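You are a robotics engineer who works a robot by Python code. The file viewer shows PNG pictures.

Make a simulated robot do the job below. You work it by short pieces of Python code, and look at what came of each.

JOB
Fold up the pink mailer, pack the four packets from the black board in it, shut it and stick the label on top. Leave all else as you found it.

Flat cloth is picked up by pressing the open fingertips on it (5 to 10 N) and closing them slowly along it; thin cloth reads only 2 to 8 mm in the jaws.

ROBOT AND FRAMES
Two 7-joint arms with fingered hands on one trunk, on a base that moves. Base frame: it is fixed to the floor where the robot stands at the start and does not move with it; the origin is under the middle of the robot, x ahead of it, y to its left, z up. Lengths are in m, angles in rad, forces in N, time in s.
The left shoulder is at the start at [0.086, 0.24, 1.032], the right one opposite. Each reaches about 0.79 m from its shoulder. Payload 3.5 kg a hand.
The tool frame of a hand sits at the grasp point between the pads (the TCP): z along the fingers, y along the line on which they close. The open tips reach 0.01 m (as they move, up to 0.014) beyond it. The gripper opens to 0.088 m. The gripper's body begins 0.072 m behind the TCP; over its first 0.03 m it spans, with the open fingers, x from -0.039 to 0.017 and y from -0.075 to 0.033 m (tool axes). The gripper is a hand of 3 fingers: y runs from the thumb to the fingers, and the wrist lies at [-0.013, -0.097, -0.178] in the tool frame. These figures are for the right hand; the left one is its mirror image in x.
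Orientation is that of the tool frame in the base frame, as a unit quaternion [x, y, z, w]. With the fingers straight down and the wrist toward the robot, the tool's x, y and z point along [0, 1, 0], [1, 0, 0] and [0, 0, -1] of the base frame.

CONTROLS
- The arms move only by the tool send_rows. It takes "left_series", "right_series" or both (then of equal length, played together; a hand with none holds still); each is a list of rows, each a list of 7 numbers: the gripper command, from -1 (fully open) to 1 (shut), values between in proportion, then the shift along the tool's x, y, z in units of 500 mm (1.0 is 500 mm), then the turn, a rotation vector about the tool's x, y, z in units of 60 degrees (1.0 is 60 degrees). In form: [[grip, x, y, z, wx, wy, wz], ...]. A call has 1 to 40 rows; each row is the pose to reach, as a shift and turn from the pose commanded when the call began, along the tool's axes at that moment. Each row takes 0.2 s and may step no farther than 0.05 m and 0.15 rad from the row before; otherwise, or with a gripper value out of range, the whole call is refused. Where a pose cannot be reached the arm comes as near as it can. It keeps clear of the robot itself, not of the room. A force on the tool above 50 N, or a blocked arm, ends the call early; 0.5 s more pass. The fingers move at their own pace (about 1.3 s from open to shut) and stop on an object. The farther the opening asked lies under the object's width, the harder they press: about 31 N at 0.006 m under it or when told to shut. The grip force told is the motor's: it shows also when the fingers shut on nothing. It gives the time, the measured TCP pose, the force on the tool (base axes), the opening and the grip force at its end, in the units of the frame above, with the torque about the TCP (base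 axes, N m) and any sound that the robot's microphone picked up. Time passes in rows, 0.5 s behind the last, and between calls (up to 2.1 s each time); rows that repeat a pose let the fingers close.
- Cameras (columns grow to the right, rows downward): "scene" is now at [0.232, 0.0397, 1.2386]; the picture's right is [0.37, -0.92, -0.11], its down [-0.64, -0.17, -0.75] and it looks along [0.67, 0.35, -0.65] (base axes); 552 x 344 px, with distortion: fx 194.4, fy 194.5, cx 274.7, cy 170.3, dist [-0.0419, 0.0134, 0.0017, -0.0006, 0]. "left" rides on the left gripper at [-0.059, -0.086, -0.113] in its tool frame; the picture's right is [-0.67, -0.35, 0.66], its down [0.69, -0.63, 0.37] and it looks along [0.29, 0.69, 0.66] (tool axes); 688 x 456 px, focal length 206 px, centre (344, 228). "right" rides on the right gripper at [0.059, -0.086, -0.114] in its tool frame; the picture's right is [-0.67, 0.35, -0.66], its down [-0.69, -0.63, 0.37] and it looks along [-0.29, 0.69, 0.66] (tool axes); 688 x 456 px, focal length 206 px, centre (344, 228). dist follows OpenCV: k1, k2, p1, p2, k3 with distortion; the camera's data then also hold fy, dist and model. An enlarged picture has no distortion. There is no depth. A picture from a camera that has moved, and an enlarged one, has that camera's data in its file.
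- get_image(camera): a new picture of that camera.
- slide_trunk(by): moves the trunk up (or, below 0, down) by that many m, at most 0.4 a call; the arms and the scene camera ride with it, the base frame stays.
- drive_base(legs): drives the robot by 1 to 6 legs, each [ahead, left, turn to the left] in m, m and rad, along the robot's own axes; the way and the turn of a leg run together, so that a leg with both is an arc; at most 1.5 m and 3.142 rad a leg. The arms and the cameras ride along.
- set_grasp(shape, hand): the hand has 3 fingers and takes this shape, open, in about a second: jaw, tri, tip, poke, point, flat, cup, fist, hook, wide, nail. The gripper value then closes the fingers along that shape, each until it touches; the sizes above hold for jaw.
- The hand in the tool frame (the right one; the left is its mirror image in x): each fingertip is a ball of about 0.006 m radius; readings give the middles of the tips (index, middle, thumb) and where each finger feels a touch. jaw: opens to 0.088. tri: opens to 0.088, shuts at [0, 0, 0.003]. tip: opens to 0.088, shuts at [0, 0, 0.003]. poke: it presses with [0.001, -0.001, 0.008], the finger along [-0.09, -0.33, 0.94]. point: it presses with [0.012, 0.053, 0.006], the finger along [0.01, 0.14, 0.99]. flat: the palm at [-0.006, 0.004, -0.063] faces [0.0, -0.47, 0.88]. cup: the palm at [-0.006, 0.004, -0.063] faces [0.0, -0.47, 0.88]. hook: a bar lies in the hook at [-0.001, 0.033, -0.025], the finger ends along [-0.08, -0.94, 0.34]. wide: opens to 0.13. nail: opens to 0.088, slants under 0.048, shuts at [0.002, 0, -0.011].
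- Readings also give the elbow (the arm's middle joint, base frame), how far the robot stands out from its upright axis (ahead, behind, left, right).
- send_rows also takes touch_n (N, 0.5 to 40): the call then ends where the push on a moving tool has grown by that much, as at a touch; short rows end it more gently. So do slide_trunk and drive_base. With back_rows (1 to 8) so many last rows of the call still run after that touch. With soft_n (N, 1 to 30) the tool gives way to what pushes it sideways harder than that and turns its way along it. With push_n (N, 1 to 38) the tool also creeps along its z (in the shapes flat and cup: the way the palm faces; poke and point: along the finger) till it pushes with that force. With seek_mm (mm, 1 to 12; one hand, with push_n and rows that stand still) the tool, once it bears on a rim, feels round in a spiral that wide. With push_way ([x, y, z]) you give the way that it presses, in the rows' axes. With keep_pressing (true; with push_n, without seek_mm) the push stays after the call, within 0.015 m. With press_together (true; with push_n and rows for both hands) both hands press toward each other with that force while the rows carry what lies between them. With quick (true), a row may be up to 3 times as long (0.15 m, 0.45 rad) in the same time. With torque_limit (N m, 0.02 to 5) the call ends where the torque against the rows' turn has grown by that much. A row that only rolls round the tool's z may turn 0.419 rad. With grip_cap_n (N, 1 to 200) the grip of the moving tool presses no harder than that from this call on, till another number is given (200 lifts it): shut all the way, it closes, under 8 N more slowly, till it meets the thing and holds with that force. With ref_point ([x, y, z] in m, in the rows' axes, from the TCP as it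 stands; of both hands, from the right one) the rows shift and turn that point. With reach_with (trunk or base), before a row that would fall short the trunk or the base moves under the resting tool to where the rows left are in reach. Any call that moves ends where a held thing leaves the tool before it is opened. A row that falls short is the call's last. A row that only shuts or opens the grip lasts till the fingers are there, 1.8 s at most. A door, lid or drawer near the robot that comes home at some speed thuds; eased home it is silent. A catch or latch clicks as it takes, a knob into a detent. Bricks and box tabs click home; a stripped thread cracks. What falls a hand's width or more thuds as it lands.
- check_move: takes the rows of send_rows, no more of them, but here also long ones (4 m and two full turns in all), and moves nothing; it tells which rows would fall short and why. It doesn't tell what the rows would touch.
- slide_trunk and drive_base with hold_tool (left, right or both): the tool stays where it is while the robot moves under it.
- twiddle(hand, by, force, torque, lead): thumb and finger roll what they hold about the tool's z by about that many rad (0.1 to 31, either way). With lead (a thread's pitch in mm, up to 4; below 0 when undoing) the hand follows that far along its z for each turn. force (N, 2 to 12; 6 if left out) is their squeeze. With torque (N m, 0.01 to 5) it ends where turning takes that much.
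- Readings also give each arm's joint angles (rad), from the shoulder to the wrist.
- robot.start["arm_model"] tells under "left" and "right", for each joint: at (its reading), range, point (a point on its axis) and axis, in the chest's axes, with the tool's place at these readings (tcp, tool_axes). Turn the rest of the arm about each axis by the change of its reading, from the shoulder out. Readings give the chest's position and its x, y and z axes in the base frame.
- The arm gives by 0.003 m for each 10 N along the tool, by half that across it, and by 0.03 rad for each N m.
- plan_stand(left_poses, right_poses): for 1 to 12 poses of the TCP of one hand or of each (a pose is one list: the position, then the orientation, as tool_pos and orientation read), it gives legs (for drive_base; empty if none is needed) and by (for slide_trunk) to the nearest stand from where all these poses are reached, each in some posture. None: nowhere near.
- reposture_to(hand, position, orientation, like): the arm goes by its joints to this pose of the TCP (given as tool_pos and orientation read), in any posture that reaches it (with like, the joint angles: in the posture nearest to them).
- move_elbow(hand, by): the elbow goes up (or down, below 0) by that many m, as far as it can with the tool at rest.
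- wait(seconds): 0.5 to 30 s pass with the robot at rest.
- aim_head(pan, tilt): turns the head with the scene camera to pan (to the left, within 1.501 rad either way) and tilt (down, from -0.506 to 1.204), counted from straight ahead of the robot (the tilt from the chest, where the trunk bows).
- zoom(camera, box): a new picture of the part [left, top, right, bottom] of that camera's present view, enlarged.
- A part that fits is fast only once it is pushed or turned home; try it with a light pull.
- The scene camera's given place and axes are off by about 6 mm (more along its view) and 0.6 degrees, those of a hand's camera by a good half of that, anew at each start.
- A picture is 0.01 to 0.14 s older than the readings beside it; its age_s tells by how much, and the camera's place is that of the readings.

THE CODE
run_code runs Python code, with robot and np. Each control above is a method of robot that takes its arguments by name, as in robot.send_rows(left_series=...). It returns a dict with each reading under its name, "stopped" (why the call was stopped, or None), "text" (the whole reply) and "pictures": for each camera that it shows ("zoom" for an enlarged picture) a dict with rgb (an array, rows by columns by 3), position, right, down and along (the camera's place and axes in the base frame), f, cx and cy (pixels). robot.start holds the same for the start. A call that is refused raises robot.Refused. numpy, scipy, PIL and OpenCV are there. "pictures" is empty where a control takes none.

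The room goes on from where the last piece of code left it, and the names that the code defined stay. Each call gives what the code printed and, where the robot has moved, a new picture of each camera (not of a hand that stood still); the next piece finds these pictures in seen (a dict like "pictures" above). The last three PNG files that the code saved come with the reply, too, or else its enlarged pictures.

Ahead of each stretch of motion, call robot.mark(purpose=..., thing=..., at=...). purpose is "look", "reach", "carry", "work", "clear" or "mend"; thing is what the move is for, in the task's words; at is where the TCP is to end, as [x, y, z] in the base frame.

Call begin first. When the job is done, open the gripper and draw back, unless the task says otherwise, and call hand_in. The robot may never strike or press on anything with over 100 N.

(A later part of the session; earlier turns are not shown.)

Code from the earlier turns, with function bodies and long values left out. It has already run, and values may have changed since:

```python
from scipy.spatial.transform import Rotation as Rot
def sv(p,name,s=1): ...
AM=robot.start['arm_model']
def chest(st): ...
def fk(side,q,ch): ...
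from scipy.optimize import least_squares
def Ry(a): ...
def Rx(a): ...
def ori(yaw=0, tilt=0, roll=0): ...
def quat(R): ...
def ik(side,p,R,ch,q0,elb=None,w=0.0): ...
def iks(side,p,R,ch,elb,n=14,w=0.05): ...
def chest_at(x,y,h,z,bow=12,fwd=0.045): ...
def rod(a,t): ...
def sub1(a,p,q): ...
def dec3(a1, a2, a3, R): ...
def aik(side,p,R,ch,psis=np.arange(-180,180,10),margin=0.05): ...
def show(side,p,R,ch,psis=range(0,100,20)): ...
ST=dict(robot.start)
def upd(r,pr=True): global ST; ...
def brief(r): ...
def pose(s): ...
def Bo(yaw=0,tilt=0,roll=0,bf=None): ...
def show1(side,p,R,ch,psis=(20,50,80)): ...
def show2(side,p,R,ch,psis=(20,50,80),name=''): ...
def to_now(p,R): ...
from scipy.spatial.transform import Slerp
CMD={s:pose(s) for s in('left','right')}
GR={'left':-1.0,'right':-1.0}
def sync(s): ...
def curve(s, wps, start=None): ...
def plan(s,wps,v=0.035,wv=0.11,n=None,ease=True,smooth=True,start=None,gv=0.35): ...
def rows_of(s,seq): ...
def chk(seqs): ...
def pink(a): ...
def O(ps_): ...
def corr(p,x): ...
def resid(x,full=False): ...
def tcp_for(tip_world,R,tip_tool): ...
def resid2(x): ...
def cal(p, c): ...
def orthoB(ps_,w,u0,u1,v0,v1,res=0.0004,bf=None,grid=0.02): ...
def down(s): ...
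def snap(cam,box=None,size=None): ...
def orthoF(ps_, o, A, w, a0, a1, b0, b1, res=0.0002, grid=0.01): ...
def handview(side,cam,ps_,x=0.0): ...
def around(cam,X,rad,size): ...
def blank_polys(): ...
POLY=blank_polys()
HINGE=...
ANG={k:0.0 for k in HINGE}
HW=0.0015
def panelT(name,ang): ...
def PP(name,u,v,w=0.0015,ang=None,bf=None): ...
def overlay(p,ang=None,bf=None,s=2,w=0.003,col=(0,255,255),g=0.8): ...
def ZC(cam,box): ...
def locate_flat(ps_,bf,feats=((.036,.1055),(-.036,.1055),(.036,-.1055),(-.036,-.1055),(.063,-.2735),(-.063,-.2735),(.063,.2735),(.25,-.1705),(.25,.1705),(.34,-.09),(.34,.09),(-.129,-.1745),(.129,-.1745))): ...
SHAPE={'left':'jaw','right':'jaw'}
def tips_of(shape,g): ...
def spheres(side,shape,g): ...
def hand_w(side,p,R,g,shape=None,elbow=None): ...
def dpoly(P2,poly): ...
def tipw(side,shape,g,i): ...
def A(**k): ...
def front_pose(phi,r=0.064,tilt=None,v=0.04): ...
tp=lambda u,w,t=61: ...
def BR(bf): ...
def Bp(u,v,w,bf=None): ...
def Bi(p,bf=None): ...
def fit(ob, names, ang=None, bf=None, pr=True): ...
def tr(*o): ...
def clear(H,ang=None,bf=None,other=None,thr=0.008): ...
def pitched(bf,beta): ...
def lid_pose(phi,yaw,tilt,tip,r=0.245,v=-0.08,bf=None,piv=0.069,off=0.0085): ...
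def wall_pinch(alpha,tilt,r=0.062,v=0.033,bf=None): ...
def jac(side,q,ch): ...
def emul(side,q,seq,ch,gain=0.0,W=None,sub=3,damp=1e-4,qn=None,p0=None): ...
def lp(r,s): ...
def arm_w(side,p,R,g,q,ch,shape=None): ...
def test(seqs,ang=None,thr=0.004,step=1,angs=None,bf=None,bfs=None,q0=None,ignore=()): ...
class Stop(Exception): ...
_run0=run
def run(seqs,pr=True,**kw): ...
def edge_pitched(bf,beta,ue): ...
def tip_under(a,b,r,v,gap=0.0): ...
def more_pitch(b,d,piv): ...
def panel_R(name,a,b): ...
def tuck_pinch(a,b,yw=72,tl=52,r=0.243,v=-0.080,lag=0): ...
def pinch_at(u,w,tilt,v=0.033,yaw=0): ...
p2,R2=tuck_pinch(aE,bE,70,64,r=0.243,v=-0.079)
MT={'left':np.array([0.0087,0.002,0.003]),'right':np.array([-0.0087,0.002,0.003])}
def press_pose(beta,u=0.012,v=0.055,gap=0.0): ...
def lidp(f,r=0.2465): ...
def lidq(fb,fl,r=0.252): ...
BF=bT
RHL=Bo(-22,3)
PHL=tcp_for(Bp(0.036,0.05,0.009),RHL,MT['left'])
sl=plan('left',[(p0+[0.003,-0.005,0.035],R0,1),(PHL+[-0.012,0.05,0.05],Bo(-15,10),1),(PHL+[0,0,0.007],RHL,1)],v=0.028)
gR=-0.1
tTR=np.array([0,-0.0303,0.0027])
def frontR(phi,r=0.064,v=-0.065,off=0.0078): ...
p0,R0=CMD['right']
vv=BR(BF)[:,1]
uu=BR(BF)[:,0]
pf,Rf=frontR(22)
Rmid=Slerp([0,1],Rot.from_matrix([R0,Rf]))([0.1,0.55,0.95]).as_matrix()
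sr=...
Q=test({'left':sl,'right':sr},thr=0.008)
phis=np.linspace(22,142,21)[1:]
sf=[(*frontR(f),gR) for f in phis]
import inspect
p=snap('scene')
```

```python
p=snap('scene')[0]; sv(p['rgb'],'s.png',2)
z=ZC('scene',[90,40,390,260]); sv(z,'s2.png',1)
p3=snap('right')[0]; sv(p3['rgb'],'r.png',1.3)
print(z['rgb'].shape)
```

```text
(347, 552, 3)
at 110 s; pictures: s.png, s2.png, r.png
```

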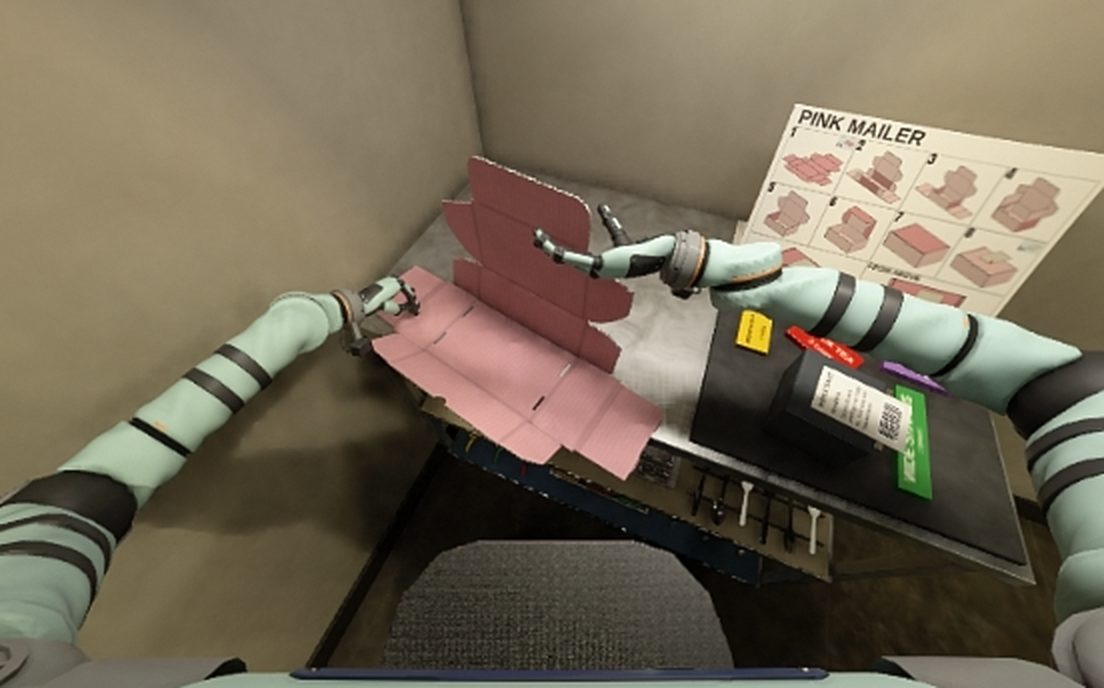

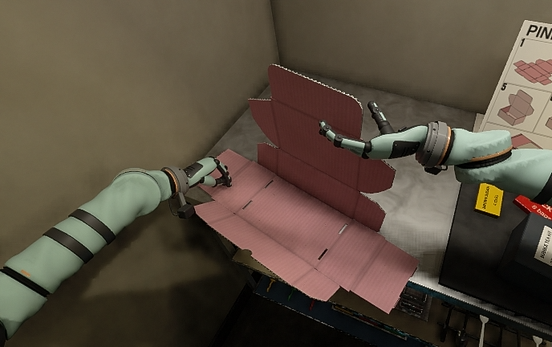

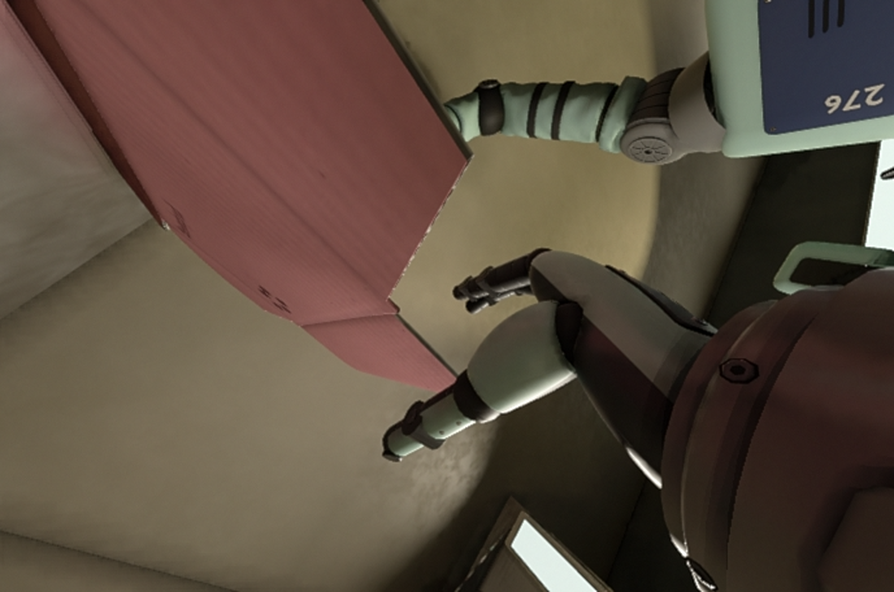

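```python
def ytr(R,bf=None):
    bf=bf or BF
    f=lambda x:Rot.from_matrix(Bo(*x,bf=bf)@R.T).as_rotvec()
    best=min((least_squares(f,x0) for x0 in([0,0,0],[90,30,0],[-60,30,0],[90,30,80])),key=lambda s:s.cost+1e-9*np.abs(s.x).sum())
    return best.x.round(1)
print('L',Bi(CMD['left'][0]).round(3),ytr(CMD['left'][1]),'R',Bi(CMD['right'][0]).round(3),ytr(CMD['right'][1]))
print('elbows',ST['left_elbow'] if 'left_elbow' in ST else [k for k in ST])
ch=chest(ST)
print(clear(arm_w('left',*CMD['left'],1,np.array(ST['left_joint angles']),ch)))
def pdist(side,p,R,g,panel,ang,bf=None,shape=None,only=None):
    n,P,r=spheres(side,shape or SHAPE[side],g);P=p+P@R.T
    Rp,t=panelT(panel,ang);L=(Bi(P,bf)-t)@Rp
    d=np.hypot(dpoly(L[:,:2],POLY[panel]),L[:,2]-HW)-HW-r
    if only: d=np.where([any(k.startswith(o) for o in only) for k in n],d,9)
    i=d.argmin();return d[i],n[i]
def place(side,R,g,panel,ang,a,b,tip,face=-1,bf=None,shape=None,gap=0.0,only=('index','middle','thumb'),pr=False):
    # tip (tool point) at the panel point (a,b), backed off along the face normal until the fingers just touch
    X=PP(panel,a,b,HW,ang,bf);nrm=(PP(panel,a,b,HW+face*0.01,ang,bf)-X)/0.01
    for d in np.arange(0.06,0.0,-0.0004):
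        p=tcp_for(X+nrm*d,R,tip);dd,nm=pdist(side,p,R,g,panel,ang,bf,shape,only)
        if dd<=gap: break
    if pr: print(panel,round(ang[panel]),'off',round(d,4),nm)
    return p,R,g
def frontP(phi,r=0.061,gap=0.0,v=None,pr=False):
    R=Bo(np.interp(phi,[35,140],[80,80]),np.interp(phi,[35,90,150],[30,22,5]),np.interp(phi,[35,70,110,150],[-25,-20,-8,0]))
    return place('right',R,1,'front',A(front=phi),-0.069-r,-0.04 if v is None else v,MT['right'],gap=gap,pr=pr)
for phi in(35,50,70,90,110,130,150,165): print(Bi(frontP(phi,pr=True)[0]).round(3))
PHL=Bp(0.042,0.065,0.0);RHL=Bo(-22,3)
pL=tcp_for(PHL+[0,0,0.003+0.006+0.003],RHL,MT['left'])
p0=CMD['left'][0]
sl=plan('left',[(p0+[0,-0.012,0.012],None),(0.4*p0+0.6*pL+[-0.005,0,0.018],Rot.from_matrix([CMD['left'][1],RHL]).mean([.4,.6]).as_matrix()),(pL+[0,0,0.008],RHL),(pL,RHL)],v=0.022)
test({'left':sl},thr=0.006)
```

```text
L [-0.02   0.184  0.01 ] [  6.8  21.5 -10.6] R [ 0.082 -0.081  0.255] [ 16.8 148.4 -82.7]
elbows [0.1628, 0.5253, 0.9893]
{'index2-outL': 2, 'middle2-outL': -1, 'thumb2-outL': -4, 'index2-stripL': 7, 'middle2-stripL': -1, 'thumb2-stripL': 2, 'middle2-inL': 0, 'thumb2-inL': 8, 'index2-table': 5, 'middle2-table': 2, 'thumb2-table': -1, 'wrist-wall': 16, 'forearm-wall': 19}
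front 35 off 0.0224 middle2
[-0.141 -0.042  0.016]
front 50 off 0.016 middle2
[-0.13  -0.042  0.036]
front 70 off 0.0104 middle2
[-0.109 -0.041  0.054]
front 90 off 0.008 middle2
[-0.086 -0.041  0.062]
front 110 off 0.0076 middle2
[-0.065 -0.041  0.063]
front 130 off 0.0076 middle2
[-0.045 -0.041  0.055]
front 150 off 0.0076 middle2
[-0.029 -0.041  0.041]
front 165 off 0.0072 middle2
[-0.021 -0.041  0.027]
near: {'l:middle2-outL': (5, 0), 'l:thumb2-outL': (2, 0), 'l:middle2-stripL': (5, 0), 'l:thumb2-table': (5, 0), 'l:forearm-wall': (12, 2), 'l:index2-base': (4, 8), 'l:middle2-base': (3, 8), 'l:thumb2-base': (3, 8), 'l:middle1-back': (5, 8), 'l:middle2-back': (5, 8)}
  left n 9 end q [ 0.86  0.72 -0.83  1.48  1.5  -1.02 -0.05] elbow [0.27 0.51 1.01] limit margin 0.92 j 4 max dq 0.08 elb zmin 0.99
at 110 s; pictures: none, as the robot has not moved
```

```python
def mixR(A_,B_,t): return Slerp([0,1],Rot.from_matrix([A_,B_]))(t).as_matrix()
p0,R0=CMD['right'];pre=frontP(35,gap=0.008)
w1=(Bp(0.075,-0.122,0.26),mixR(R0,pre[1],0.04),-1)
w2=(Bp(-0.01,-0.14,0.235),mixR(R0,pre[1],0.35),0.0)
w3=(Bp(-0.12,-0.10,0.14),mixR(R0,pre[1],0.72),0.9)
w4=(Bp(-0.165,-0.055,0.055),mixR(R0,pre[1],0.96),1)
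sr=plan('right',[w1,w2,w3,w4,pre],v=0.035,wv=0.11)
Q=test({'left':sl,'right':sr},thr=0.008)
phis=[35,42,50,60,70,80,90,100,110,120,130,140]
sf=[frontP(f) for f in phis]
CMD0=dict(CMD);GR0=dict(GR)
Q2=test({'right':sf+[frontP(150),frontP(165)],'left':[sl[-1]]*14},angs=[A(front=f) for f in phis+[150,165]],q0={'right':Q['right'][-1],'left':Q['left'][-1]},thr=0.008)
print(Q['right'][::3].round(2));print(Q2['right'][::3].round(2)); print(np.array(AM['right']['range']).T)
```

```text
near: {'l:index2-outL': (8, 0), 'l:middle2-outL': (5, 0), 'l:thumb2-outL': (2, 0), 'l:middle2-stripL': (5, 0), 'l:middle2-inL': (7, 0), 'l:middle2-table': (6, 8), 'l:thumb2-table': (5, 0), 'l:forearm-wall': (12, 2), 'l:middle1-back': (5, 8), 'l:middle2-back': (5, 8), 'l:index2-base': (4, 8), 'l:middle2-base': (3, 8), 'l:thumb2-base': (3, 8), 'l:index2-table': (7, 8)}
  left n 9 end q [ 0.86  0.72 -0.83  1.48  1.5  -1.02 -0.05] elbow [0.27 0.51 1.01] limit margin 0.92 j 4 max dq 0.08 elb zmin 0.99
  right n 17 end q [-0.12 -0.17 -0.91  1.82 -0.41 -0.71  0.03] elbow [ 0.29 -0.11  0.87] limit margin 0.0 j 4 max dq 0.2 elb zmin 0.86
near: {'r:middle1-front': (4, 0), 'r:middle2-front': (0, 0), 'l:index2-base': (4, 0), 'l:middle2-base': (3, 0), 'l:thumb2-base': (3, 0), 'l:middle1-back': (5, 0), 'l:middle2-back': (5, 0), 'l:index2-table': (7, 0), 'l:middle2-table': (6, 0), 'l:thumb2-table': (6, 0), 'r:thumb2-front': (2, 13), 'r:index2-front': (4, 13), 'l:thumb1-front': (5, 12), 'l:thumb2-front': (5, 12)}
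  right n 14 end q [ 0.32 -0.38 -0.3   1.73  0.46 -1.61  0.06] elbow [ 0.37 -0.    0.9 ] limit margin 0.0 j 2 max dq 0.1 elb zmin 0.87
  left n 14 end q [ 0.86  0.72 -0.83  1.46  1.51 -1.01 -0.07] elbow [0.27 0.51 1.01] limit margin 1.05 j 4 max dq 0.0 elb zmin 1.01
[[ 0.89  1.03 -0.96  1.96  0.05  0.39 -0.6 ]
 [ 0.64  1.04 -0.78  2.27  0.25 -0.01 -0.5 ]
 [ 0.4   0.73 -0.73  2.5   0.29 -0.59 -0.34]
 [ 0.16  0.3  -0.91  2.44  0.05 -0.91 -0.26]
 [-0.08 -0.02 -1.02  2.17 -0.25 -0.89 -0.14]
 [-0.14 -0.17 -0.94  1.85 -0.41 -0.74  0.02]]
[[-0.1  -0.17 -0.9   1.83 -0.37 -0.74  0.01]
 [-0.05 -0.23 -0.84  1.92 -0.16 -0.97 -0.03]
 [ 0.02 -0.3  -0.68  1.96  0.1  -1.19 -0.07]
 [ 0.14 -0.4  -0.47  1.9   0.29 -1.47 -0.04]
 [ 0.31 -0.4  -0.31  1.77  0.44 -1.66  0.08]]
[[-1.152 -0.401 -2.566  0.035 -2.862 -2.862 -3.002]
 [ 2.967  2.566  2.566  2.513  2.862  2.862  3.002]]
at 110 s; pictures: none, as the robot has not moved
```

```python
def show3(side,p,R,name='',psis=(0,20,40,60,80,100),sg=None):
    o=aik(side,p,R,ch,psis,margin=0.0)
    print(name)
    for a,q,e in o:
        if sg is None or q[5]*sg>0: print('   ',a,q.round(2),'elbow',e.round(2))
print(ST['right_joint angles'],ST['right_elbow'])
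show3('right',*frontP(35)[:2],'front35')
show3('right',*frontP(160)[:2],'front160')
show3('right',Bp(0.09,-0.16,0.04),Bo(80,55,0),'backear')
show3('right',Bp(-0.03,-0.27,-0.01),Bo(85,60,0),'flap')
show3('right',Bp(0,-0.11,0.04),Bo(90,0,0),'pinch')
```

```text
[0.922, 0.99, -0.983, 1.908, 0.026, 0.408, -0.606] [0.6542, -0.2236, 1.0629]
front35
    0 [ 0.14 -0.02 -1.03  1.83 -0.38 -0.93  0.42] elbow [ 0.37 -0.11  0.86]
    20 [ 0.39  0.1  -1.19  1.83 -0.31 -1.13  0.78] elbow [ 0.44 -0.1   0.87]
    20 [ 0.39  0.1  -1.19  1.83  2.22  1.13 -2.97] elbow [ 0.44 -0.1   0.87]
    40 [ 0.65  0.18 -1.37  1.83 -0.18 -1.32  1.12] elbow [ 0.51 -0.08  0.9 ]
    40 [ 0.65  0.18 -1.37  1.83  2.22  1.32 -2.76] elbow [ 0.51 -0.08  0.9 ]
    60 [ 0.92  0.21 -1.56  1.83 -0.01 -1.49  1.45] elbow [ 0.56 -0.05  0.95]
    60 [ 0.92  0.21 -1.56  1.83  2.27  1.49 -2.56] elbow [ 0.56 -0.05  0.95]
    80 [ 1.19  0.18 -1.75  1.83  0.18 -1.62  1.77] elbow [ 0.58 -0.01  1.  ]
    80 [ 1.19  0.18 -1.75  1.83  2.35  1.62 -2.34] elbow [ 0.58 -0.01  1.  ]
    100 [ 1.45  0.11 -1.94  1.83  0.37 -1.71  2.09] elbow [0.58 0.04 1.06]
    100 [ 1.45  0.11 -1.94  1.83  2.46  1.71 -2.1 ] elbow [0.58 0.04 1.06]
front160
    0 [ 0.45 -0.17 -0.44  1.72  0.6  -1.61  0.32] elbow [ 0.43 -0.03  0.89]
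    0 [ 0.45 -0.17 -0.44  1.72  2.79  1.61  2.5 ] elbow [ 0.43 -0.03  0.89]
    20 [ 0.59  0.06 -0.63  1.72  0.73 -1.54  0.56] elbow [ 0.49 -0.06  0.9 ]
    40 [ 0.76  0.25 -0.84  1.72  0.82 -1.42  0.79] elbow [ 0.55 -0.08  0.93]
    60 [ 0.97  0.4  -1.08  1.72  0.87 -1.27  1.  ] elbow [ 0.6  -0.08  0.98]
    80 [ 1.22  0.49 -1.35  1.72  0.89 -1.09  1.21] elbow [ 0.64 -0.07  1.04]
    80 [ 1.22  0.49 -1.35  1.72 -2.84  1.09 -2.52] elbow [ 0.64 -0.07  1.04]
    100 [ 1.48  0.5  -1.64  1.72  0.86 -0.91  1.45] elbow [ 0.65 -0.05  1.11]
    100 [ 1.48  0.5  -1.64  1.72 -2.75  0.91 -2.17] elbow [ 0.65 -0.05  1.11]
backear
    0 [ 0.02  0.    0.01  1.78  1.75 -0.92 -1.21] elbow [ 0.37 -0.15  0.86]
    0 [ 0.02  0.    0.01  1.78 -1.87  0.92  1.45] elbow [ 0.37 -0.15  0.86]
    20 [ 0.04  0.27 -0.21  1.78  1.9  -0.59 -1.33] elbow [ 0.41 -0.21  0.87]
    20 [ 0.04  0.27 -0.21  1.78 -1.55  0.59  1.51] elbow [ 0.41 -0.21  0.87]
    40 [ 0.13  0.52 -0.45  1.78  2.32 -0.3  -1.71] elbow [ 0.46 -0.25  0.89]
    40 [ 0.13  0.52 -0.45  1.78 -0.97  0.3   1.29] elbow [ 0.46 -0.25  0.89]
    60 [ 0.28  0.74 -0.73  1.78  0.51  0.23  0.02] elbow [ 0.52 -0.28  0.93]
    80 [ 0.52  0.9  -1.08  1.78 -1.72 -0.5   2.81] elbow [ 0.57 -0.27  0.98]
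    80 [ 0.52  0.9  -1.08  1.78  1.17  0.5  -0.58] elbow [ 0.57 -0.27  0.98]
    100 [ 0.84  0.98 -1.49  1.78 -1.36 -0.82  2.83] elbow [ 0.62 -0.25  1.03]
    100 [ 0.84  0.98 -1.49  1.78  1.36  0.82 -0.74] elbow [ 0.62 -0.25  1.03]
flap
    0 [-0.44 -0.1   0.09  1.88  2.2  -1.37 -1.49] elbow [ 0.24 -0.18  0.89]
    0 [-0.44 -0.1   0.09  1.88 -1.72  1.37  0.87] elbow [ 0.24 -0.18  0.89]
    20 [-0.44  0.18 -0.13  1.88  2.36 -1.05 -1.72] elbow [ 0.27 -0.25  0.89]
    20 [-0.44  0.18 -0.13  1.88 -1.35  1.05  0.86] elbow [ 0.27 -0.25  0.89]
    40 [-0.37  0.44 -0.35  1.88  2.66 -0.78 -2.06] elbow [ 0.32 -0.31  0.91]
    40 [-0.37  0.44 -0.35  1.88 -0.88  0.78  0.67] elbow [ 0.32 -0.31  0.91]
    60 [-0.24  0.69 -0.6   1.88 -0.27  0.65  0.25] elbow [ 0.39 -0.34  0.93]
    80 [-0.03  0.89 -0.92  1.88  0.33  0.72 -0.28] elbow [ 0.46 -0.35  0.95]
    100 [ 0.28  1.01 -1.32  1.88 -1.92 -0.95  2.98] elbow [ 0.53 -0.33  0.98]
    100 [ 0.28  1.01 -1.32  1.88  0.71  0.95 -0.67] elbow [ 0.53 -0.33  0.98]
pinch
    0 [ 0.4  -0.09 -0.31  1.88  0.93 -1.93  0.21] elbow [ 0.43 -0.06  0.88]
    0 [ 0.4  -0.09 -0.31  1.88  2.82  1.93  2.09] elbow [ 0.43 -0.06  0.88]
    20 [ 0.51  0.16 -0.49  1.88  1.04 -1.78  0.4 ] elbow [ 0.5  -0.1   0.89]
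    40 [ 0.67  0.39 -0.71  1.88  1.11 -1.57  0.56] elbow [ 0.56 -0.13  0.93]
    60 [ 0.87  0.57 -0.96  1.88  1.14 -1.34  0.7 ] elbow [ 0.61 -0.14  0.98]
    80 [ 1.13  0.7  -1.26  1.88  1.13 -1.08  0.85] elbow [ 0.65 -0.14  1.05]
    80 [ 1.13  0.7  -1.26  1.88 -2.6   1.08 -2.87] elbow [ 0.65 -0.14  1.05]
    100 [ 1.43  0.74 -1.6   1.88  1.07 -0.82  1.04] elbow [ 0.67 -0.11  1.12]
    100 [ 1.43  0.74 -1.6   1.88 -2.5   0.82 -2.53] elbow [ 0.67 -0.11  1.12]
at 110 s; pictures: none, as the robot has not moved
```

```python
def fkpose(side,q):
    p,R,_,_=fk(side,q,ch);return p,R
q_now=np.array(ST['right_joint angles'])
print(fkpose('right',q_now)[0]-CMD['right'][0])
s1=plan('right',[(Bp(0.072,-0.125,0.26),R0,-0.6)]);qa=emul('right',q_now,s1,ch,p0=pose('right')[0])[-1];print(qa.round(2))
pw=Bp(-0.16,-0.045,0.035)
for ps in(50,70,90):
    qb=[q for a,q,e in aik('right',pw,pre[1],ch,[ps]) if q[5]<0][0]
    path=[fkpose('right',qa+(qb-qa)*t) for t in np.linspace(0,1,21)[1:]]
    Qe=emul('right',qa,[(p,R,1) for p,R in path],ch)
    print(ps,qb.round(2),'emul end',Qe[-1].round(2),fk('right',Qe[-1],ch)[2][3].round(2))
    if ps==70:
        for p,R in path[1::2]: print('    ',Bi(p).round(3),ytr(R))
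```

```text
[-0.003 -0.002  0.002]
[ 0.81  1.11 -0.91  2.05  0.05  0.41 -0.62]
50 [ 0.81  0.17 -1.48  1.89 -0.03 -1.53  1.31] emul end [ 0.04 -0.12 -0.99  1.87 -0.36 -0.93  0.24] [ 0.33 -0.1   0.87]
70 [ 1.09  0.17 -1.66  1.89  0.17 -1.68  1.65] emul end [ 0.19 -0.05 -1.06  1.87 -0.32 -1.06  0.45] [ 0.38 -0.09  0.86]
     [ 0.06  -0.101  0.219] [ 96.3  64.6 -78.5]
     [ 0.046 -0.079  0.179] [111.2  44.8 -67.6]
     [ 0.026 -0.062  0.142] [113.6  37.  -57.2]
     [ 0.003 -0.049  0.11 ] [112.4  31.9 -48. ]
     [-0.022 -0.041  0.083] [109.4  28.1 -40.4]
     [-0.048 -0.035  0.062] [105.   25.2 -34.7]
     [-0.073 -0.033  0.047] [ 99.6  23.6 -30.7]
     [-0.098 -0.031  0.039] [ 93.4  23.7 -28.1]
     [-0.122 -0.031  0.038] [ 86.8  25.7 -26.5]
     [-0.147 -0.032  0.043] [ 80.  30. -25.]
90 [ 1.36  0.12 -1.83  1.89  0.37 -1.78  1.97] emul end [ 0.35  0.02 -1.15  1.88 -0.26 -1.19  0.67] [ 0.43 -0.09  0.87]
at 110 s; pictures: none, as the robot has not moved
```

```python
def frontP(phi,r=0.061,gap=0.0,v=-0.04,pr=False,Y=(100,100)):
    R=Bo(np.interp(phi,[35,140],Y),np.interp(phi,[35,90,150],[25,20,5]),np.interp(phi,[35,70,110,150],[-25,-20,-8,0]))
    return place('right',R,1,'front',A(front=phi),-0.069-r,v,MT['right'],gap=gap,pr=pr)
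def earFP(th,fr=80,gap=0.0,pr=False,h=0.04,l=0.05):
    R=Bo(np.interp(th,[0,90,150],[100,100,105]),np.interp(th,[0,90,150],[25,38,28]),np.interp(th,[0,90,150],[-12,-3,0]))
    return place('right',R,1,'earFR',A(front=fr,earFR=th),-0.069-h,-0.1095-l,MT['right'],gap=gap,pr=pr)
def earBP(th,fr=80,gap=0.0,pr=False,h=0.038,l=0.05):
    R=Bo(np.interp(th,[0,90,150],[80,80,72]),np.interp(th,[0,90,150],[45,40,28]),np.interp(th,[0,90,150],[0,0,0]))
    return place('right',R,1,'earBR',A(front=fr,earBR=th),0.069+h,-0.1095-l,[0.005,0.002,0.003],gap=gap,pr=pr)
for th in(0,30,60,90,120,150): print(Bi(earFP(th,pr=True)[0]).round(3),clear(hand_w('right',*earFP(th)),A(front=80,earFR=th),thr=0.006))
for th in(-8,30,60,90,120,150): print(Bi(earBP(th,pr=True)[0]).round(3),clear(hand_w('right',*earBP(th)),A(front=80,earFR=80,earBR=th),thr=0.006))
def whole(Y):
    pre=frontP(35,gap=0.008,Y=Y)
    w=[(Bp(0.075,-0.122,0.26),mixR(R0,pre[1],0.04),-1),(Bp(0.0,-0.125,0.225),mixR(R0,pre[1],0.35),0.0),(Bp(-0.11,-0.07,0.135),mixR(R0,pre[1],0.72),0.9),(Bp(-0.162,-0.045,0.055),mixR(R0,pre[1],0.96),1),pre]
    a=plan('right',w);b=[frontP(f,Y=Y) for f in(35,50,70,90,110,130,150,165,140,110,80)]
    c=[earFP(t) for t in(0,30,60,90,120,150,120,80)]+[(Bp(0.02,-0.185,0.04),Bo(90,42,0),1)]+[earBP(t) for t in(-8,30,60,90,120,150,120,80)]
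    d=[(Bp(-0.02,-0.29,0.03),Bo(88,50,0),1),(Bp(-0.03,-0.27,-0.01),Bo(88,55,0),1),(Bp(-0.02,-0.22,0.1),Bo(90,55,0),1),(Bp(0,-0.1,0.14),Bo(90,40,0),1),(Bp(0,-0.08,0.08),Bo(90,25,0),1),(Bp(0,-0.11,0.04),Bo(90,0,0),1)]
    return a,b,c,d
for Y in((100,100),(115,105),(130,110)):
    a,b,c,d=whole(Y);q=q_now;print('Y',Y)
    for s in(a,b,c,d):
        Qe=emul('right',q,s,ch,sub=4);q=Qe[-1];lo,hi=np.array(AM['right']['range']).T;m=np.minimum(Qe-lo,hi-Qe)
        E=np.array([fk('right',x,ch)[2][3] for x in Qe]);print('  ',q.round(2),E[-1].round(2),'zmin',E[:,2].min().round(2),'margin',m.min().round(2),m.min(0).argmin()+1)
```

```text
earFR 0 off 0.0076 middle2
[-0.092 -0.164  0.04 ] {'middle1-earFR': 0, 'middle2-earFR': 0}
earFR 30 off 0.0124 middle2
[-0.07  -0.164  0.044] {'middle1-earFR': 1, 'middle2-earFR': 0}
earFR 60 off 0.0132 middle2
[-0.048 -0.151  0.048] {'middle1-earFR': 2, 'middle2-earFR': 0}
earFR 90 off 0.0108 middle2
[-0.035 -0.125  0.05 ] {'index1-earFR': 4, 'index2-earFR': 3, 'middle1-earFR': 5, 'middle2-earFR': 0}
earFR 120 off 0.0148 index2
[-0.034 -0.102  0.051] {'index1-earFR': 1, 'index2-earFR': 0, 'middle2-earFR': 4}
earFR 150 off 0.0196 index2
[-0.042 -0.081  0.05 ] {'index1-earFR': 1, 'index2-earFR': 0}
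earBR -8 off 0.0204 index1
[ 0.109 -0.161  0.032] {'index1-earBR': 0, 'index2-earBR': 0, 'wrist-dispenser': -2, 'wrist-board': 8}
earBR 30 off 0.0164 index2
[ 0.072 -0.165  0.042] {'index1-earBR': 0, 'index2-earBR': 0}
earBR 60 off 0.0128 index2
[ 0.047 -0.15   0.048] {'index1-earBR': 2, 'index2-earBR': 0}
earBR 90 off 0.01 index2
[ 0.034 -0.124  0.052] {'index1-earBR': 4, 'index2-earBR': 0, 'middle1-earBR': 5, 'middle2-earBR': 2}
earBR 120 off 0.014 middle2
[ 0.034 -0.101  0.052] {'index2-earBR': 4, 'middle1-earBR': 3, 'middle2-earBR': 0}
earBR 150 off 0.0184 middle2
[ 0.042 -0.08   0.05 ] {'middle1-earBR': 4, 'middle2-earBR': 0}
Y (100, 100)
   [ 0.29  0.13 -1.02  1.89  0.13 -0.9   0.09] [ 0.44 -0.12  0.87] zmin 0.87 margin 0.12 4
   [ 0.44  0.15 -0.84  1.99  0.54 -1.2   0.15] [ 0.48 -0.1   0.88] zmin 0.87 margin 0.52 4
   [ 0.14  0.42 -0.5   2.02  0.76 -0.54 -0.1 ] [ 0.45 -0.23  0.88] zmin 0.87 margin 0.22 4
   [ 0.57  0.3  -0.62  1.92  1.07 -1.67  0.51] [ 0.54 -0.12  0.91] zmin 0.89 margin 0.26 4
Y (115, 105)
   [ 0.55  0.31 -1.16  1.85  0.38 -0.7   0.04] [ 0.52 -0.12  0.9 ] zmin 0.9 margin 0.15 4
   [ 0.71  0.39 -1.03  1.97  0.71 -0.97  0.22] [ 0.57 -0.11  0.93] zmin 0.9 margin 0.54 4
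   [ 0.21  0.55 -0.62  2.02  0.53 -0.45  0.2 ] [ 0.49 -0.24  0.9 ] zmin 0.88 margin 0.22 4
   [ 0.76  0.52 -0.87  1.93  1.1  -1.44  0.68] [ 0.6  -0.14  0.96] zmin 0.93 margin 0.26 4
Y (130, 110)
   [ 0.87  0.42 -1.42  1.75  0.56 -0.36 -0.05] [ 0.6  -0.1   0.96] zmin 0.96 margin 0.2 4
   [ 1.    0.54 -1.28  1.92  0.8  -0.65  0.22] [ 0.63 -0.1   1.01] zmin 0.96 margin 0.59 4
   [ 0.27  0.63 -0.7   2.03  0.33 -0.41  0.46] [ 0.51 -0.25  0.91] zmin 0.9 margin 0.21 4
   [ 0.94  0.64 -1.09  1.94  1.09 -1.25  0.8 ] [ 0.64 -0.14  1.01] zmin 0.95 margin 0.26 4
at 110 s; pictures: none, as the robot has not moved
```

```python
def nearpoly(x,poly):
    poly=np.array(poly)
    if dpoly(x[None],poly)[0]<=0: return x
    best=None
    for a,b in zip(poly,np.roll(poly,-1,0)):
        t=np.clip((x-a)@(b-a)/((b-a)@(b-a)),0,1);y=a+t*(b-a)
        if best is None or np.linalg.norm(x-y)<np.linalg.norm(x-best): best=y
    return best
def hinge_w(panel,ang):
    par,o,a=HINGE[panel];R,t=panelT(par,ang);return R@np.array([*o,HW])+t,R@np.array([*a,0.])
def contact(side,pose_,panel,ang,bf=None,shape=None,levers=()):
    p,R,g=pose_;n,P,r=spheres(side,shape or SHAPE[side],g);P=Bi(p+P@R.T,bf)
    Rp,t=panelT(panel,ang);L=(P-t)@Rp;d=np.hypot(dpoly(L[:,:2],POLY[panel]),L[:,2]-HW)-HW-r;i=d.argmin()
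    y=nearpoly(L[i,:2],POLY[panel]);X=Rp@np.r_[y,HW]+t;N=X-P[i];N/=np.linalg.norm(N)
    lv=[]
    for k in levers:
        o,a=hinge_w(k,ang);lv.append(round(float(np.cross(X-o,N)@a),3))
    return f'{n[i]}[{i%7}] at {y.round(3)} N {N.round(2)} levers {lv}'
for yaw,tilt,roll in[(100,25,-25),(115,25,-25),(115,10,-25),(125,10,-30),(125,0,-30),(125,-10,-25),(130,0,-40)]:
    print((yaw,tilt,roll))
    for phi in(35,60):
        ps_=place('right',Bo(yaw,tilt,roll),1,'front',A(front=phi),-0.13,-0.04,MT['right'])
        print('   ',phi,Bi(ps_[0]).round(3),contact('right',ps_,'front',A(front=phi),levers=['front']),{k:v for k,v in clear(hand_w('right',*ps_),A(front=phi),thr=0.005).items() if not k.endswith('front')})
print('front ear')
for th,c in[(0,[(105,25,-12),(110,30,-20)]),(60,[(105,40,-5),(105,45,0)]),(110,[(105,45,0),(105,45,10)]),(150,[(105,45,0),(110,45,10),(115,40,15)])]:
    for o in c:
        an=A(front=80,earFR=th);ps_=place('right',Bo(*o),1,'earFR',an,-0.069-0.026,-0.1095-0.052,MT['right'])
        print('   ',th,o,Bi(ps_[0]).round(3),contact('right',ps_,'earFR',an,levers=['earFR','front']),{k:v for k,v in clear(hand_w('right',*ps_),an,thr=0.005).items() if not k.endswith('earFR')})
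print('back ear')
for th,c in[(-8,[(55,35,0),(65,35,0),(65,35,10),(72,35,10),(60,25,0)]),(40,[(65,38,0),(72,40,5)]),(100,[(72,45,0),(72,45,-10)]),(150,[(72,45,0),(70,45,-10),(65,40,-15)])]:
    for o in c:
        an=A(front=80,earFR=80,earBR=th);ps_=place('right',Bo(*o),1,'earBR',an,0.069+0.026,-0.1095-0.052,[0.005,0.002,0.003])
        print('   ',th,o,Bi(ps_[0]).round(3),contact('right',ps_,'earBR',an,levers=['earBR','back']),{k:v for k,v in clear(hand_w('right',*ps_),an,thr=0.005).items() if not k.endswith('earBR')})
```

```text
(100, 25, -25)
    35 [-0.138 -0.045  0.018] middle2[2] at [-0.147 -0.034] N [ 0.94 -0.    0.33] levers [0.063] {}
    60 [-0.116 -0.045  0.048] middle2[3] at [-0.147 -0.035] N [0.97 0.   0.22] levers [0.075] {}
(115, 25, -25)
    35 [-0.145 -0.046  0.007] thumb1[2] at [-0.147 -0.097] N [1.  0.  0.1] levers [0.051] {}
    60 [-0.122 -0.046  0.043] thumb1[5] at [-0.147 -0.086] N [ 0.96 -0.    0.28] levers [0.076] {}
(115, 10, -25)
    35 [-0.14  -0.046  0.015] thumb1[5] at [-0.147 -0.08 ] N [1.   0.   0.09] levers [0.051] {}
    60 [-0.117 -0.046  0.047] thumb2[1] at [-0.147 -0.073] N [0.97 0.   0.22] levers [0.075] {}
(125, 10, -30)
    35 [-0.142 -0.047  0.009] thumb1[4] at [-0.147 -0.085] N [ 0.97 -0.    0.23] levers [0.058] {}
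    60 [-0.121 -0.047  0.043] thumb1[6] at [-0.147 -0.079] N [0.98 0.   0.21] levers [0.074] {}
(125, 0, -30)
    35 [-0.14  -0.047  0.014] thumb1[6] at [-0.147 -0.076] N [ 0.88 -0.    0.47] levers [0.069] {}
    60 [-0.117 -0.047  0.046] thumb2[1] at [-0.147 -0.072] N [1.   0.   0.07] levers [0.07] {}
(125, -10, -25)
    35 [-0.139 -0.047  0.017] thumb2[1] at [-0.147 -0.067] N [0.95 0.   0.32] levers [0.063] {}
    60 [-0.116 -0.047  0.048] thumb2[2] at [-0.147 -0.064] N [1.   0.   0.02] levers [0.068] {}
(130, 0, -40)
    35 [-0.137 -0.047  0.015] thumb1[5] at [-0.147 -0.082] N [0.97 0.   0.26] levers [0.06] {}
    60 [-0.115 -0.047  0.045] thumb1[6] at [-0.147 -0.079] N [1.   0.   0.06] levers [0.07] {}
front ear
    0 (105, 25, -12) [-0.09  -0.167  0.026] middle1[5] at [-0.138 -0.157] N [0.98 0.   0.17] levers [0.047, 0.069] {}
    0 (110, 30, -20) [-0.087 -0.168  0.025] middle2[6] at [-0.097 -0.158] N [0.98 0.   0.17] levers [0.049, 0.028] {}
    60 (105, 40, -5) [-0.042 -0.151  0.034] middle1[6] at [-0.132 -0.166] N [0.49 0.87 0.09] levers [0.056, 0.032] {}
    60 (105, 45, 0) [-0.042 -0.151  0.035] middle1[6] at [-0.131 -0.17 ] N [0.48 0.88 0.04] levers [0.061, 0.032] {'wrist-board': 12}
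    110 (105, 45, 0) [-0.029 -0.108  0.037] index2[6] at [-0.101 -0.149] N [-0.34  0.94 -0.06] levers [0.039, -0.011] {}
    110 (105, 45, 10) [-0.029 -0.107  0.038] index2[6] at [-0.103 -0.15 ] N [-0.34  0.94 -0.06] levers [0.04, -0.012] {}
    150 (105, 45, 0) [-0.04  -0.079  0.035] index2[6] at [-0.101 -0.154] N [-0.85  0.5  -0.15] levers [0.044, -0.027] {}
    150 (110, 45, 10) [-0.041 -0.079  0.036] index2[6] at [-0.103 -0.154] N [-0.85  0.5  -0.15] levers [0.044, -0.029] {}
    150 (115, 40, 15) [-0.041 -0.079  0.037] index2[6] at [-0.103 -0.154] N [-0.85  0.5  -0.15] levers [0.044, -0.03] {}
back ear
    -8 (55, 35, 0) [ 0.112 -0.163  0.019] index1[3] at [ 0.137 -0.16 ] N [-0.91  0.2  -0.37] levers [0.038, 0.049] {}
    -8 (65, 35, 0) [ 0.111 -0.162  0.02 ] index1[3] at [ 0.136 -0.161] N [-0.84  0.26 -0.47] levers [0.034, 0.042] {}
    -8 (65, 35, 10) [ 0.103 -0.164  0.021] index1[4] at [ 0.135 -0.164] N [-0.94  0.16 -0.29] levers [0.044, 0.052] {}
    -8 (72, 35, 10) [ 0.103 -0.163  0.021] index1[4] at [ 0.135 -0.163] N [-0.94  0.16 -0.3 ] levers [0.044, 0.051] {}
    -8 (60, 25, 0) [ 0.108 -0.163  0.021] index1[3] at [ 0.14  -0.154] N [-0.96  0.13 -0.24] levers [0.038, 0.059] {}
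    40 (65, 38, 0) [ 0.06  -0.167  0.033] index1[5] at [ 0.131 -0.171] N [-0.7   0.71 -0.03] levers [0.06, 0.05] {}
    40 (72, 40, 5) [ 0.058 -0.164  0.033] index1[6] at [ 0.129 -0.167] N [-0.74  0.64  0.19] levers [0.058, 0.046] {}
    100 (72, 45, 0) [ 0.028 -0.115  0.04 ] index2[6] at [ 0.098 -0.162] N [ 0.17  0.98 -0.04] levers [0.052, -0.005] {}
    100 (72, 45, -10) [ 0.028 -0.115  0.041] index2[6] at [ 0.098 -0.162] N [ 0.17  0.98 -0.04] levers [0.053, -0.005] {}
    150 (72, 45, 0) [ 0.039 -0.078  0.038] middle2[6] at [ 0.101 -0.154] N [ 0.84  0.5  -0.21] levers [0.044, -0.028] {}
    150 (70, 45, -10) [ 0.04  -0.078  0.038] middle2[6] at [ 0.103 -0.154] N [ 0.84  0.5  -0.21] levers [0.044, -0.03] {}
    150 (65, 40, -15) [ 0.04  -0.077  0.039] middle2[6] at [ 0.104 -0.154] N [ 0.84  0.5  -0.21] levers [0.044, -0.03] {'thumb1-earFR': 1}
at 110 s; pictures: none, as the robot has not moved
```

```python
def frontP(phi,r=0.061,gap=0.0,v=-0.04,pr=False):
    R=Bo(np.interp(phi,[35,140],[122,108]),np.interp(phi,[35,90,150],[4,12,5]),np.interp(phi,[35,60,110,150],[-32,-28,-10,0]))
    return place('right',R,1,'front',A(front=phi),-0.069-r,v,MT['right'],gap=gap,pr=pr)
pre=frontP(35,gap=0.007)
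w=[(Bp(0.075,-0.122,0.26),mixR(R0,pre[1],0.04),-1),(Bp(0.0,-0.122,0.225),mixR(R0,pre[1],0.35),0.0),(Bp(-0.11,-0.07,0.14),mixR(R0,pre[1],0.72),0.9),(Bp(-0.165,-0.047,0.06),mixR(R0,pre[1],0.96),1),pre]
sr=plan('right',w,v=0.036,wv=0.11)
slp=[(*CMD['left'],1)]*0+plan('left',[(CMD['left'][0]+[0,-0.012,0.012],None),(0.4*CMD['left'][0]+0.6*pL+[-0.005,0,0.018],mixR(CMD['left'][1],RHL,0.6)),(pL+[0,0,0.008],RHL),(pL,RHL)],n=len(sr))
Q=test({'left':slp,'right':sr},thr=0.008)
phis=[35,42,50,58,66,75,85,95,105,115,125,135,145]
sf=[frontP(f) for f in phis]
for f,s in zip(phis,sf): print(f,Bi(s[0]).round(3),contact('right',s,'front',A(front=f),levers=['front']))
Q2=test({'right':sf+[frontP(155),frontP(165)],'left':[sl[-1]]*15},angs=[A(front=f) for f in phis+[155,165]],q0={'right':Q['right'][-1],'left':Q['left'][-1]},thr=0.008)
chk({'left':slp,'right':sr});
```

```text
near: {'l:index2-outL': (7, 0), 'l:middle2-outL': (4, 0), 'l:thumb2-outL': (1, 0), 'l:middle2-stripL': (4, 0), 'l:thumb2-stripL': (8, 0), 'l:middle2-inL': (6, 0), 'l:middle2-table': (6, 14), 'l:thumb2-table': (4, 0), 'l:wrist-wall': (20, 0), 'l:forearm-wall': (13, 3), 'l:middle1-back': (5, 14), 'l:middle2-back': (5, 14), 'l:index2-base': (4, 14), 'l:middle2-base': (3, 14), 'l:thumb2-base': (3, 14), 'l:index2-table': (7, 14), 'r:thumb1-front': (7, 14)}
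  left n 15 end q [ 0.86  0.72 -0.83  1.48  1.5  -1.02 -0.05] elbow [0.27 0.51 1.01] limit margin 0.92 j 4 max dq 0.08 elb zmin 0.99
  right n 15 end q [ 0.7   0.21 -1.23  1.9   0.47 -1.27  0.25] elbow [ 0.54 -0.07  0.92] limit margin 0.08 j 4 max dq 0.24 elb zmin 0.92
35 [-0.139 -0.047  0.015] thumb1[6] at [-0.147 -0.077] N [0.83 0.   0.55] levers [0.073]
42 [-0.134 -0.047  0.025] thumb1[6] at [-0.147 -0.077] N [0.94 0.   0.33] levers [0.068]
50 [-0.128 -0.046  0.036] thumb1[6] at [-0.147 -0.077] N [1.   0.   0.07] levers [0.063]
58 [-0.119 -0.046  0.045] thumb2[1] at [-0.147 -0.073] N [0.96 0.   0.29] levers [0.075]
66 [-0.111 -0.046  0.051] thumb2[1] at [-0.147 -0.073] N [0.99 0.   0.11] levers [0.074]
75 [-0.1   -0.046  0.057] thumb2[1] at [-0.147 -0.073] N [ 1.   -0.   -0.09] levers [0.073]
85 [-0.087 -0.046  0.061] thumb2[2] at [-0.146 -0.068] N [1.   0.   0.09] levers [0.077]
95 [-0.077 -0.046  0.063] middle2[6] at [-0.131 -0.036] N [ 1.    0.   -0.09] levers [0.062]
105 [-0.066 -0.046  0.063] middle2[6] at [-0.13  -0.036] N [ 0.97  0.   -0.26] levers [0.061]
115 [-0.056 -0.046  0.061] middle2[6] at [-0.13  -0.036] N [ 0.91  0.   -0.42] levers [0.061]
125 [-0.047 -0.045  0.057] middle2[6] at [-0.13  -0.036] N [ 0.82  0.   -0.57] levers [0.061]
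135 [-0.038 -0.045  0.051] middle2[6] at [-0.13  -0.036] N [ 0.71  0.   -0.71] levers [0.061]
145 [-0.03  -0.045  0.044] middle2[6] at [-0.129 -0.036] N [ 0.57  0.   -0.82] levers [0.06]
near: {'r:thumb1-front': (0, 0), 'r:thumb2-front': (0, 0), 'l:index2-base': (4, 0), 'l:middle2-base': (3, 0), 'l:thumb2-base': (3, 0), 'l:middle1-back': (5, 0), 'l:middle2-back': (5, 0), 'l:index2-table': (7, 0), 'l:middle2-table': (6, 0), 'l:thumb2-table': (6, 0), 'r:middle2-front': (0, 6), 'r:index2-front': (4, 14), 'l:thumb1-front': (6, 13), 'l:thumb2-front': (5, 13)}
  right n 15 end q [ 0.88  0.39 -0.93  1.64  1.27 -1.17  0.17] elbow [ 0.6  -0.09  0.97] limit margin 0.55 j 4 max dq 0.08 elb zmin 0.92
  left n 15 end q [ 0.86  0.72 -0.83  1.46  1.51 -1.01 -0.07] elbow [0.27 0.51 1.01] limit margin 1.05 j 4 max dq 0.0 elb zmin 1.01
check: 15 every row is in reach
left fingertips at the last pose, as now bent (base frame): [[0.634, 0.4, 0.806], [0.641, 0.412, 0.808], [0.648, 0.399, 0.809]]
right fingertips at the last pose, as now bent (base frame): [[0.425, 0.364, 0.807], [0.436, 0.37, 0.813], [0.474, 0.277, 0.804]]
at 110 s; pictures: scene
```

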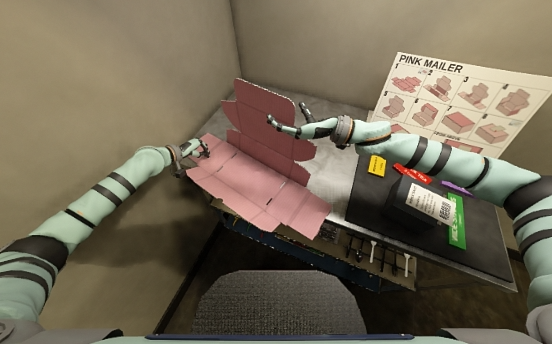

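```python
pl,Rl=pose('left');print([k for k in ST if 'tip' in k or 'touch' in k]);
for k in ST:
    if 'tip' in k and k.startswith('left'): print(k,((np.array(ST[k])-pl)@Rl).round(4))
pL=pL+[0,0,0.002]
slp=plan('left',[(CMD['left'][0]+[0,-0.010,0.014],None),(0.4*CMD['left'][0]+0.6*pL+[-0.005,0,0.018],mixR(CMD['left'][1],RHL,0.6)),(pL+[0,0,0.008],RHL),(pL,RHL)],n=len(sr))
robot.mark(purpose='reach',thing='front wall of the pink mailer',at=pre[0].tolist())
r=run({'left':slp,'right':sr})
robot.mark(purpose='work',thing='pink mailer (hold the base down)',at=(pL-[0,0,0.005]).tolist())
r=run({'left':[(*CMD['left'],1)]*4},push_n=18,push_way=down('left'),keep_pressing=True)
z=ZC('scene',[150,90,350,250]);sv(overlay(z,ANG,BF,2),'a.png')
```

```text
['left_fingertips', 'right_fingertips', 'left_touch', 'right_touch']
left_fingertips [[-0.382 -0.891  0.611]
 [-0.382 -0.879  0.619]
 [-0.368 -0.885  0.614]]
t 114.3 stopped: None
  left [0.6408, 0.4028, 0.809] F [0.9, -1.2, 3.9] M [-0.01, 0.0, -0.01] w 0.0001 31.5 elb [0.2703, 0.5166, 1.0134] q [0.85, 0.73, -0.84, 1.48, 1.49, -1.0, -0.05]
  right [0.4507, 0.322, 0.8092] F [0.1, -0.5, 0.0] M [-0.01, -0.01, 0.02] w 0.0001 30.7 elb [0.5346, -0.0719, 0.9151] q [0.69, 0.21, -1.22, 1.9, 0.46, -1.27, 0.24]
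  | left joints allow a turn about the tool's z of: [1.396, -2.269]
  | right joints allow a turn about the tool's z of: [1.047, -2.443]
  | stops so far: 1
  !! off left [-0.001 -0.    -0.008] 0.008
t 115.2 stopped: None
  left [0.6407, 0.4022, 0.809] F [3.4, 0.4, 17.7] M [0.0, 0.16, 0.01] w 0.0001 31.3 elb [0.2749, 0.5125, 1.0092] q [0.85, 0.72, -0.84, 1.47, 1.49, -1.0, -0.06]
  right [0.4503, 0.3215, 0.8094] F [0.3, 0.3, 1.0] M [-0.02, 0.0, 0.01] w 0.0001 30.4 elb [0.538, -0.0723, 0.916] q [0.69, 0.21, -1.22, 1.9, 0.46, -1.27, 0.24]
  | left_mean force: [2.43, 0.21, 13.55]
  | left_still pressing with: 18
  | left_touch: [[-0.0042, -0.0045, 0.0025], -, -]
  | right_mean force: [0.13, 0.3, -0.5]
  | left joints allow a turn about the tool's z of: [1.396, -2.269]
  | stops so far: 1
at 115 s; pictures: scene, right, left, a.png
```

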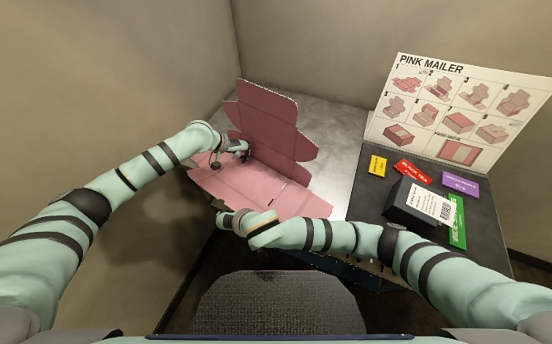

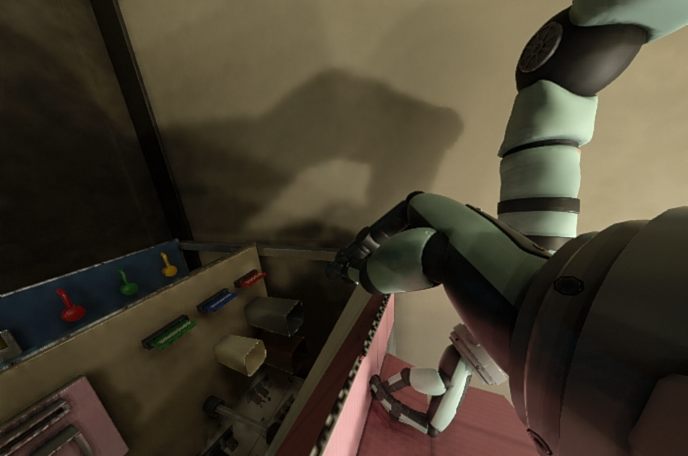

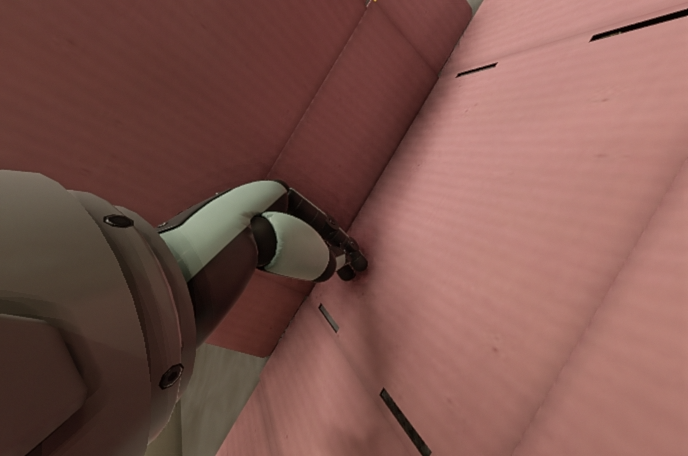

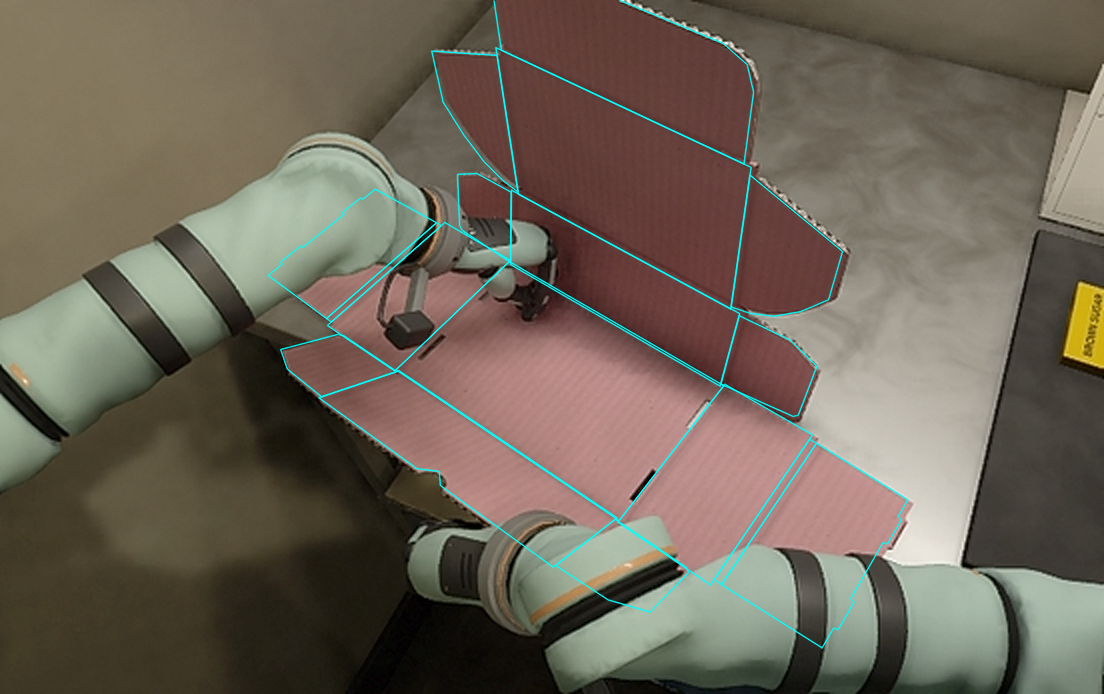

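```python
sf=plan('right',[frontP(f) for f in(35,45,58,70,85,100,115,128,138)],v=0.018,wv=0.08)
robot.mark(purpose='work',thing='front wall of the pink mailer',at=frontP(165)[0].tolist())
r=run({'right':sf})
z=ZC('scene',[150,90,350,250]);sv(overlay(z,A(front=138),BF,2),'a.png')
```

```text
t 117.7 stopped: None
  left [0.6403, 0.4024, 0.8095] F [5.1, 0.9, 17.6] M [-0.01, 0.1, -0.01] w 0.0001 31.2 elb [0.273, 0.5109, 1.0106] q [0.86, 0.72, -0.84, 1.47, 1.49, -1.0, -0.06]
  right [0.5543, 0.3107, 0.8522] F [-6.5, 0.1, 3.1] M [0.03, 0.0, 0.01] w 0.0001 31.5 elb [0.6072, -0.0862, 0.9693] q [0.86, 0.4, -0.92, 1.78, 1.18, -1.23, 0.28]
  | left_still pressing with: 18
  | left_touch: [[-0.0036, -0.0033, 0.0025], -, -]
  | right_touch: [-, [-0.0097, 0.0043, 0.0018], -]
  | right joints allow a turn about the tool's z of: [1.396, -3.316]
  | stops so far: 1
  !! off right [-0.003  0.001  0.003] 0.007
at 118 s; pictures: scene, right, a.png
```

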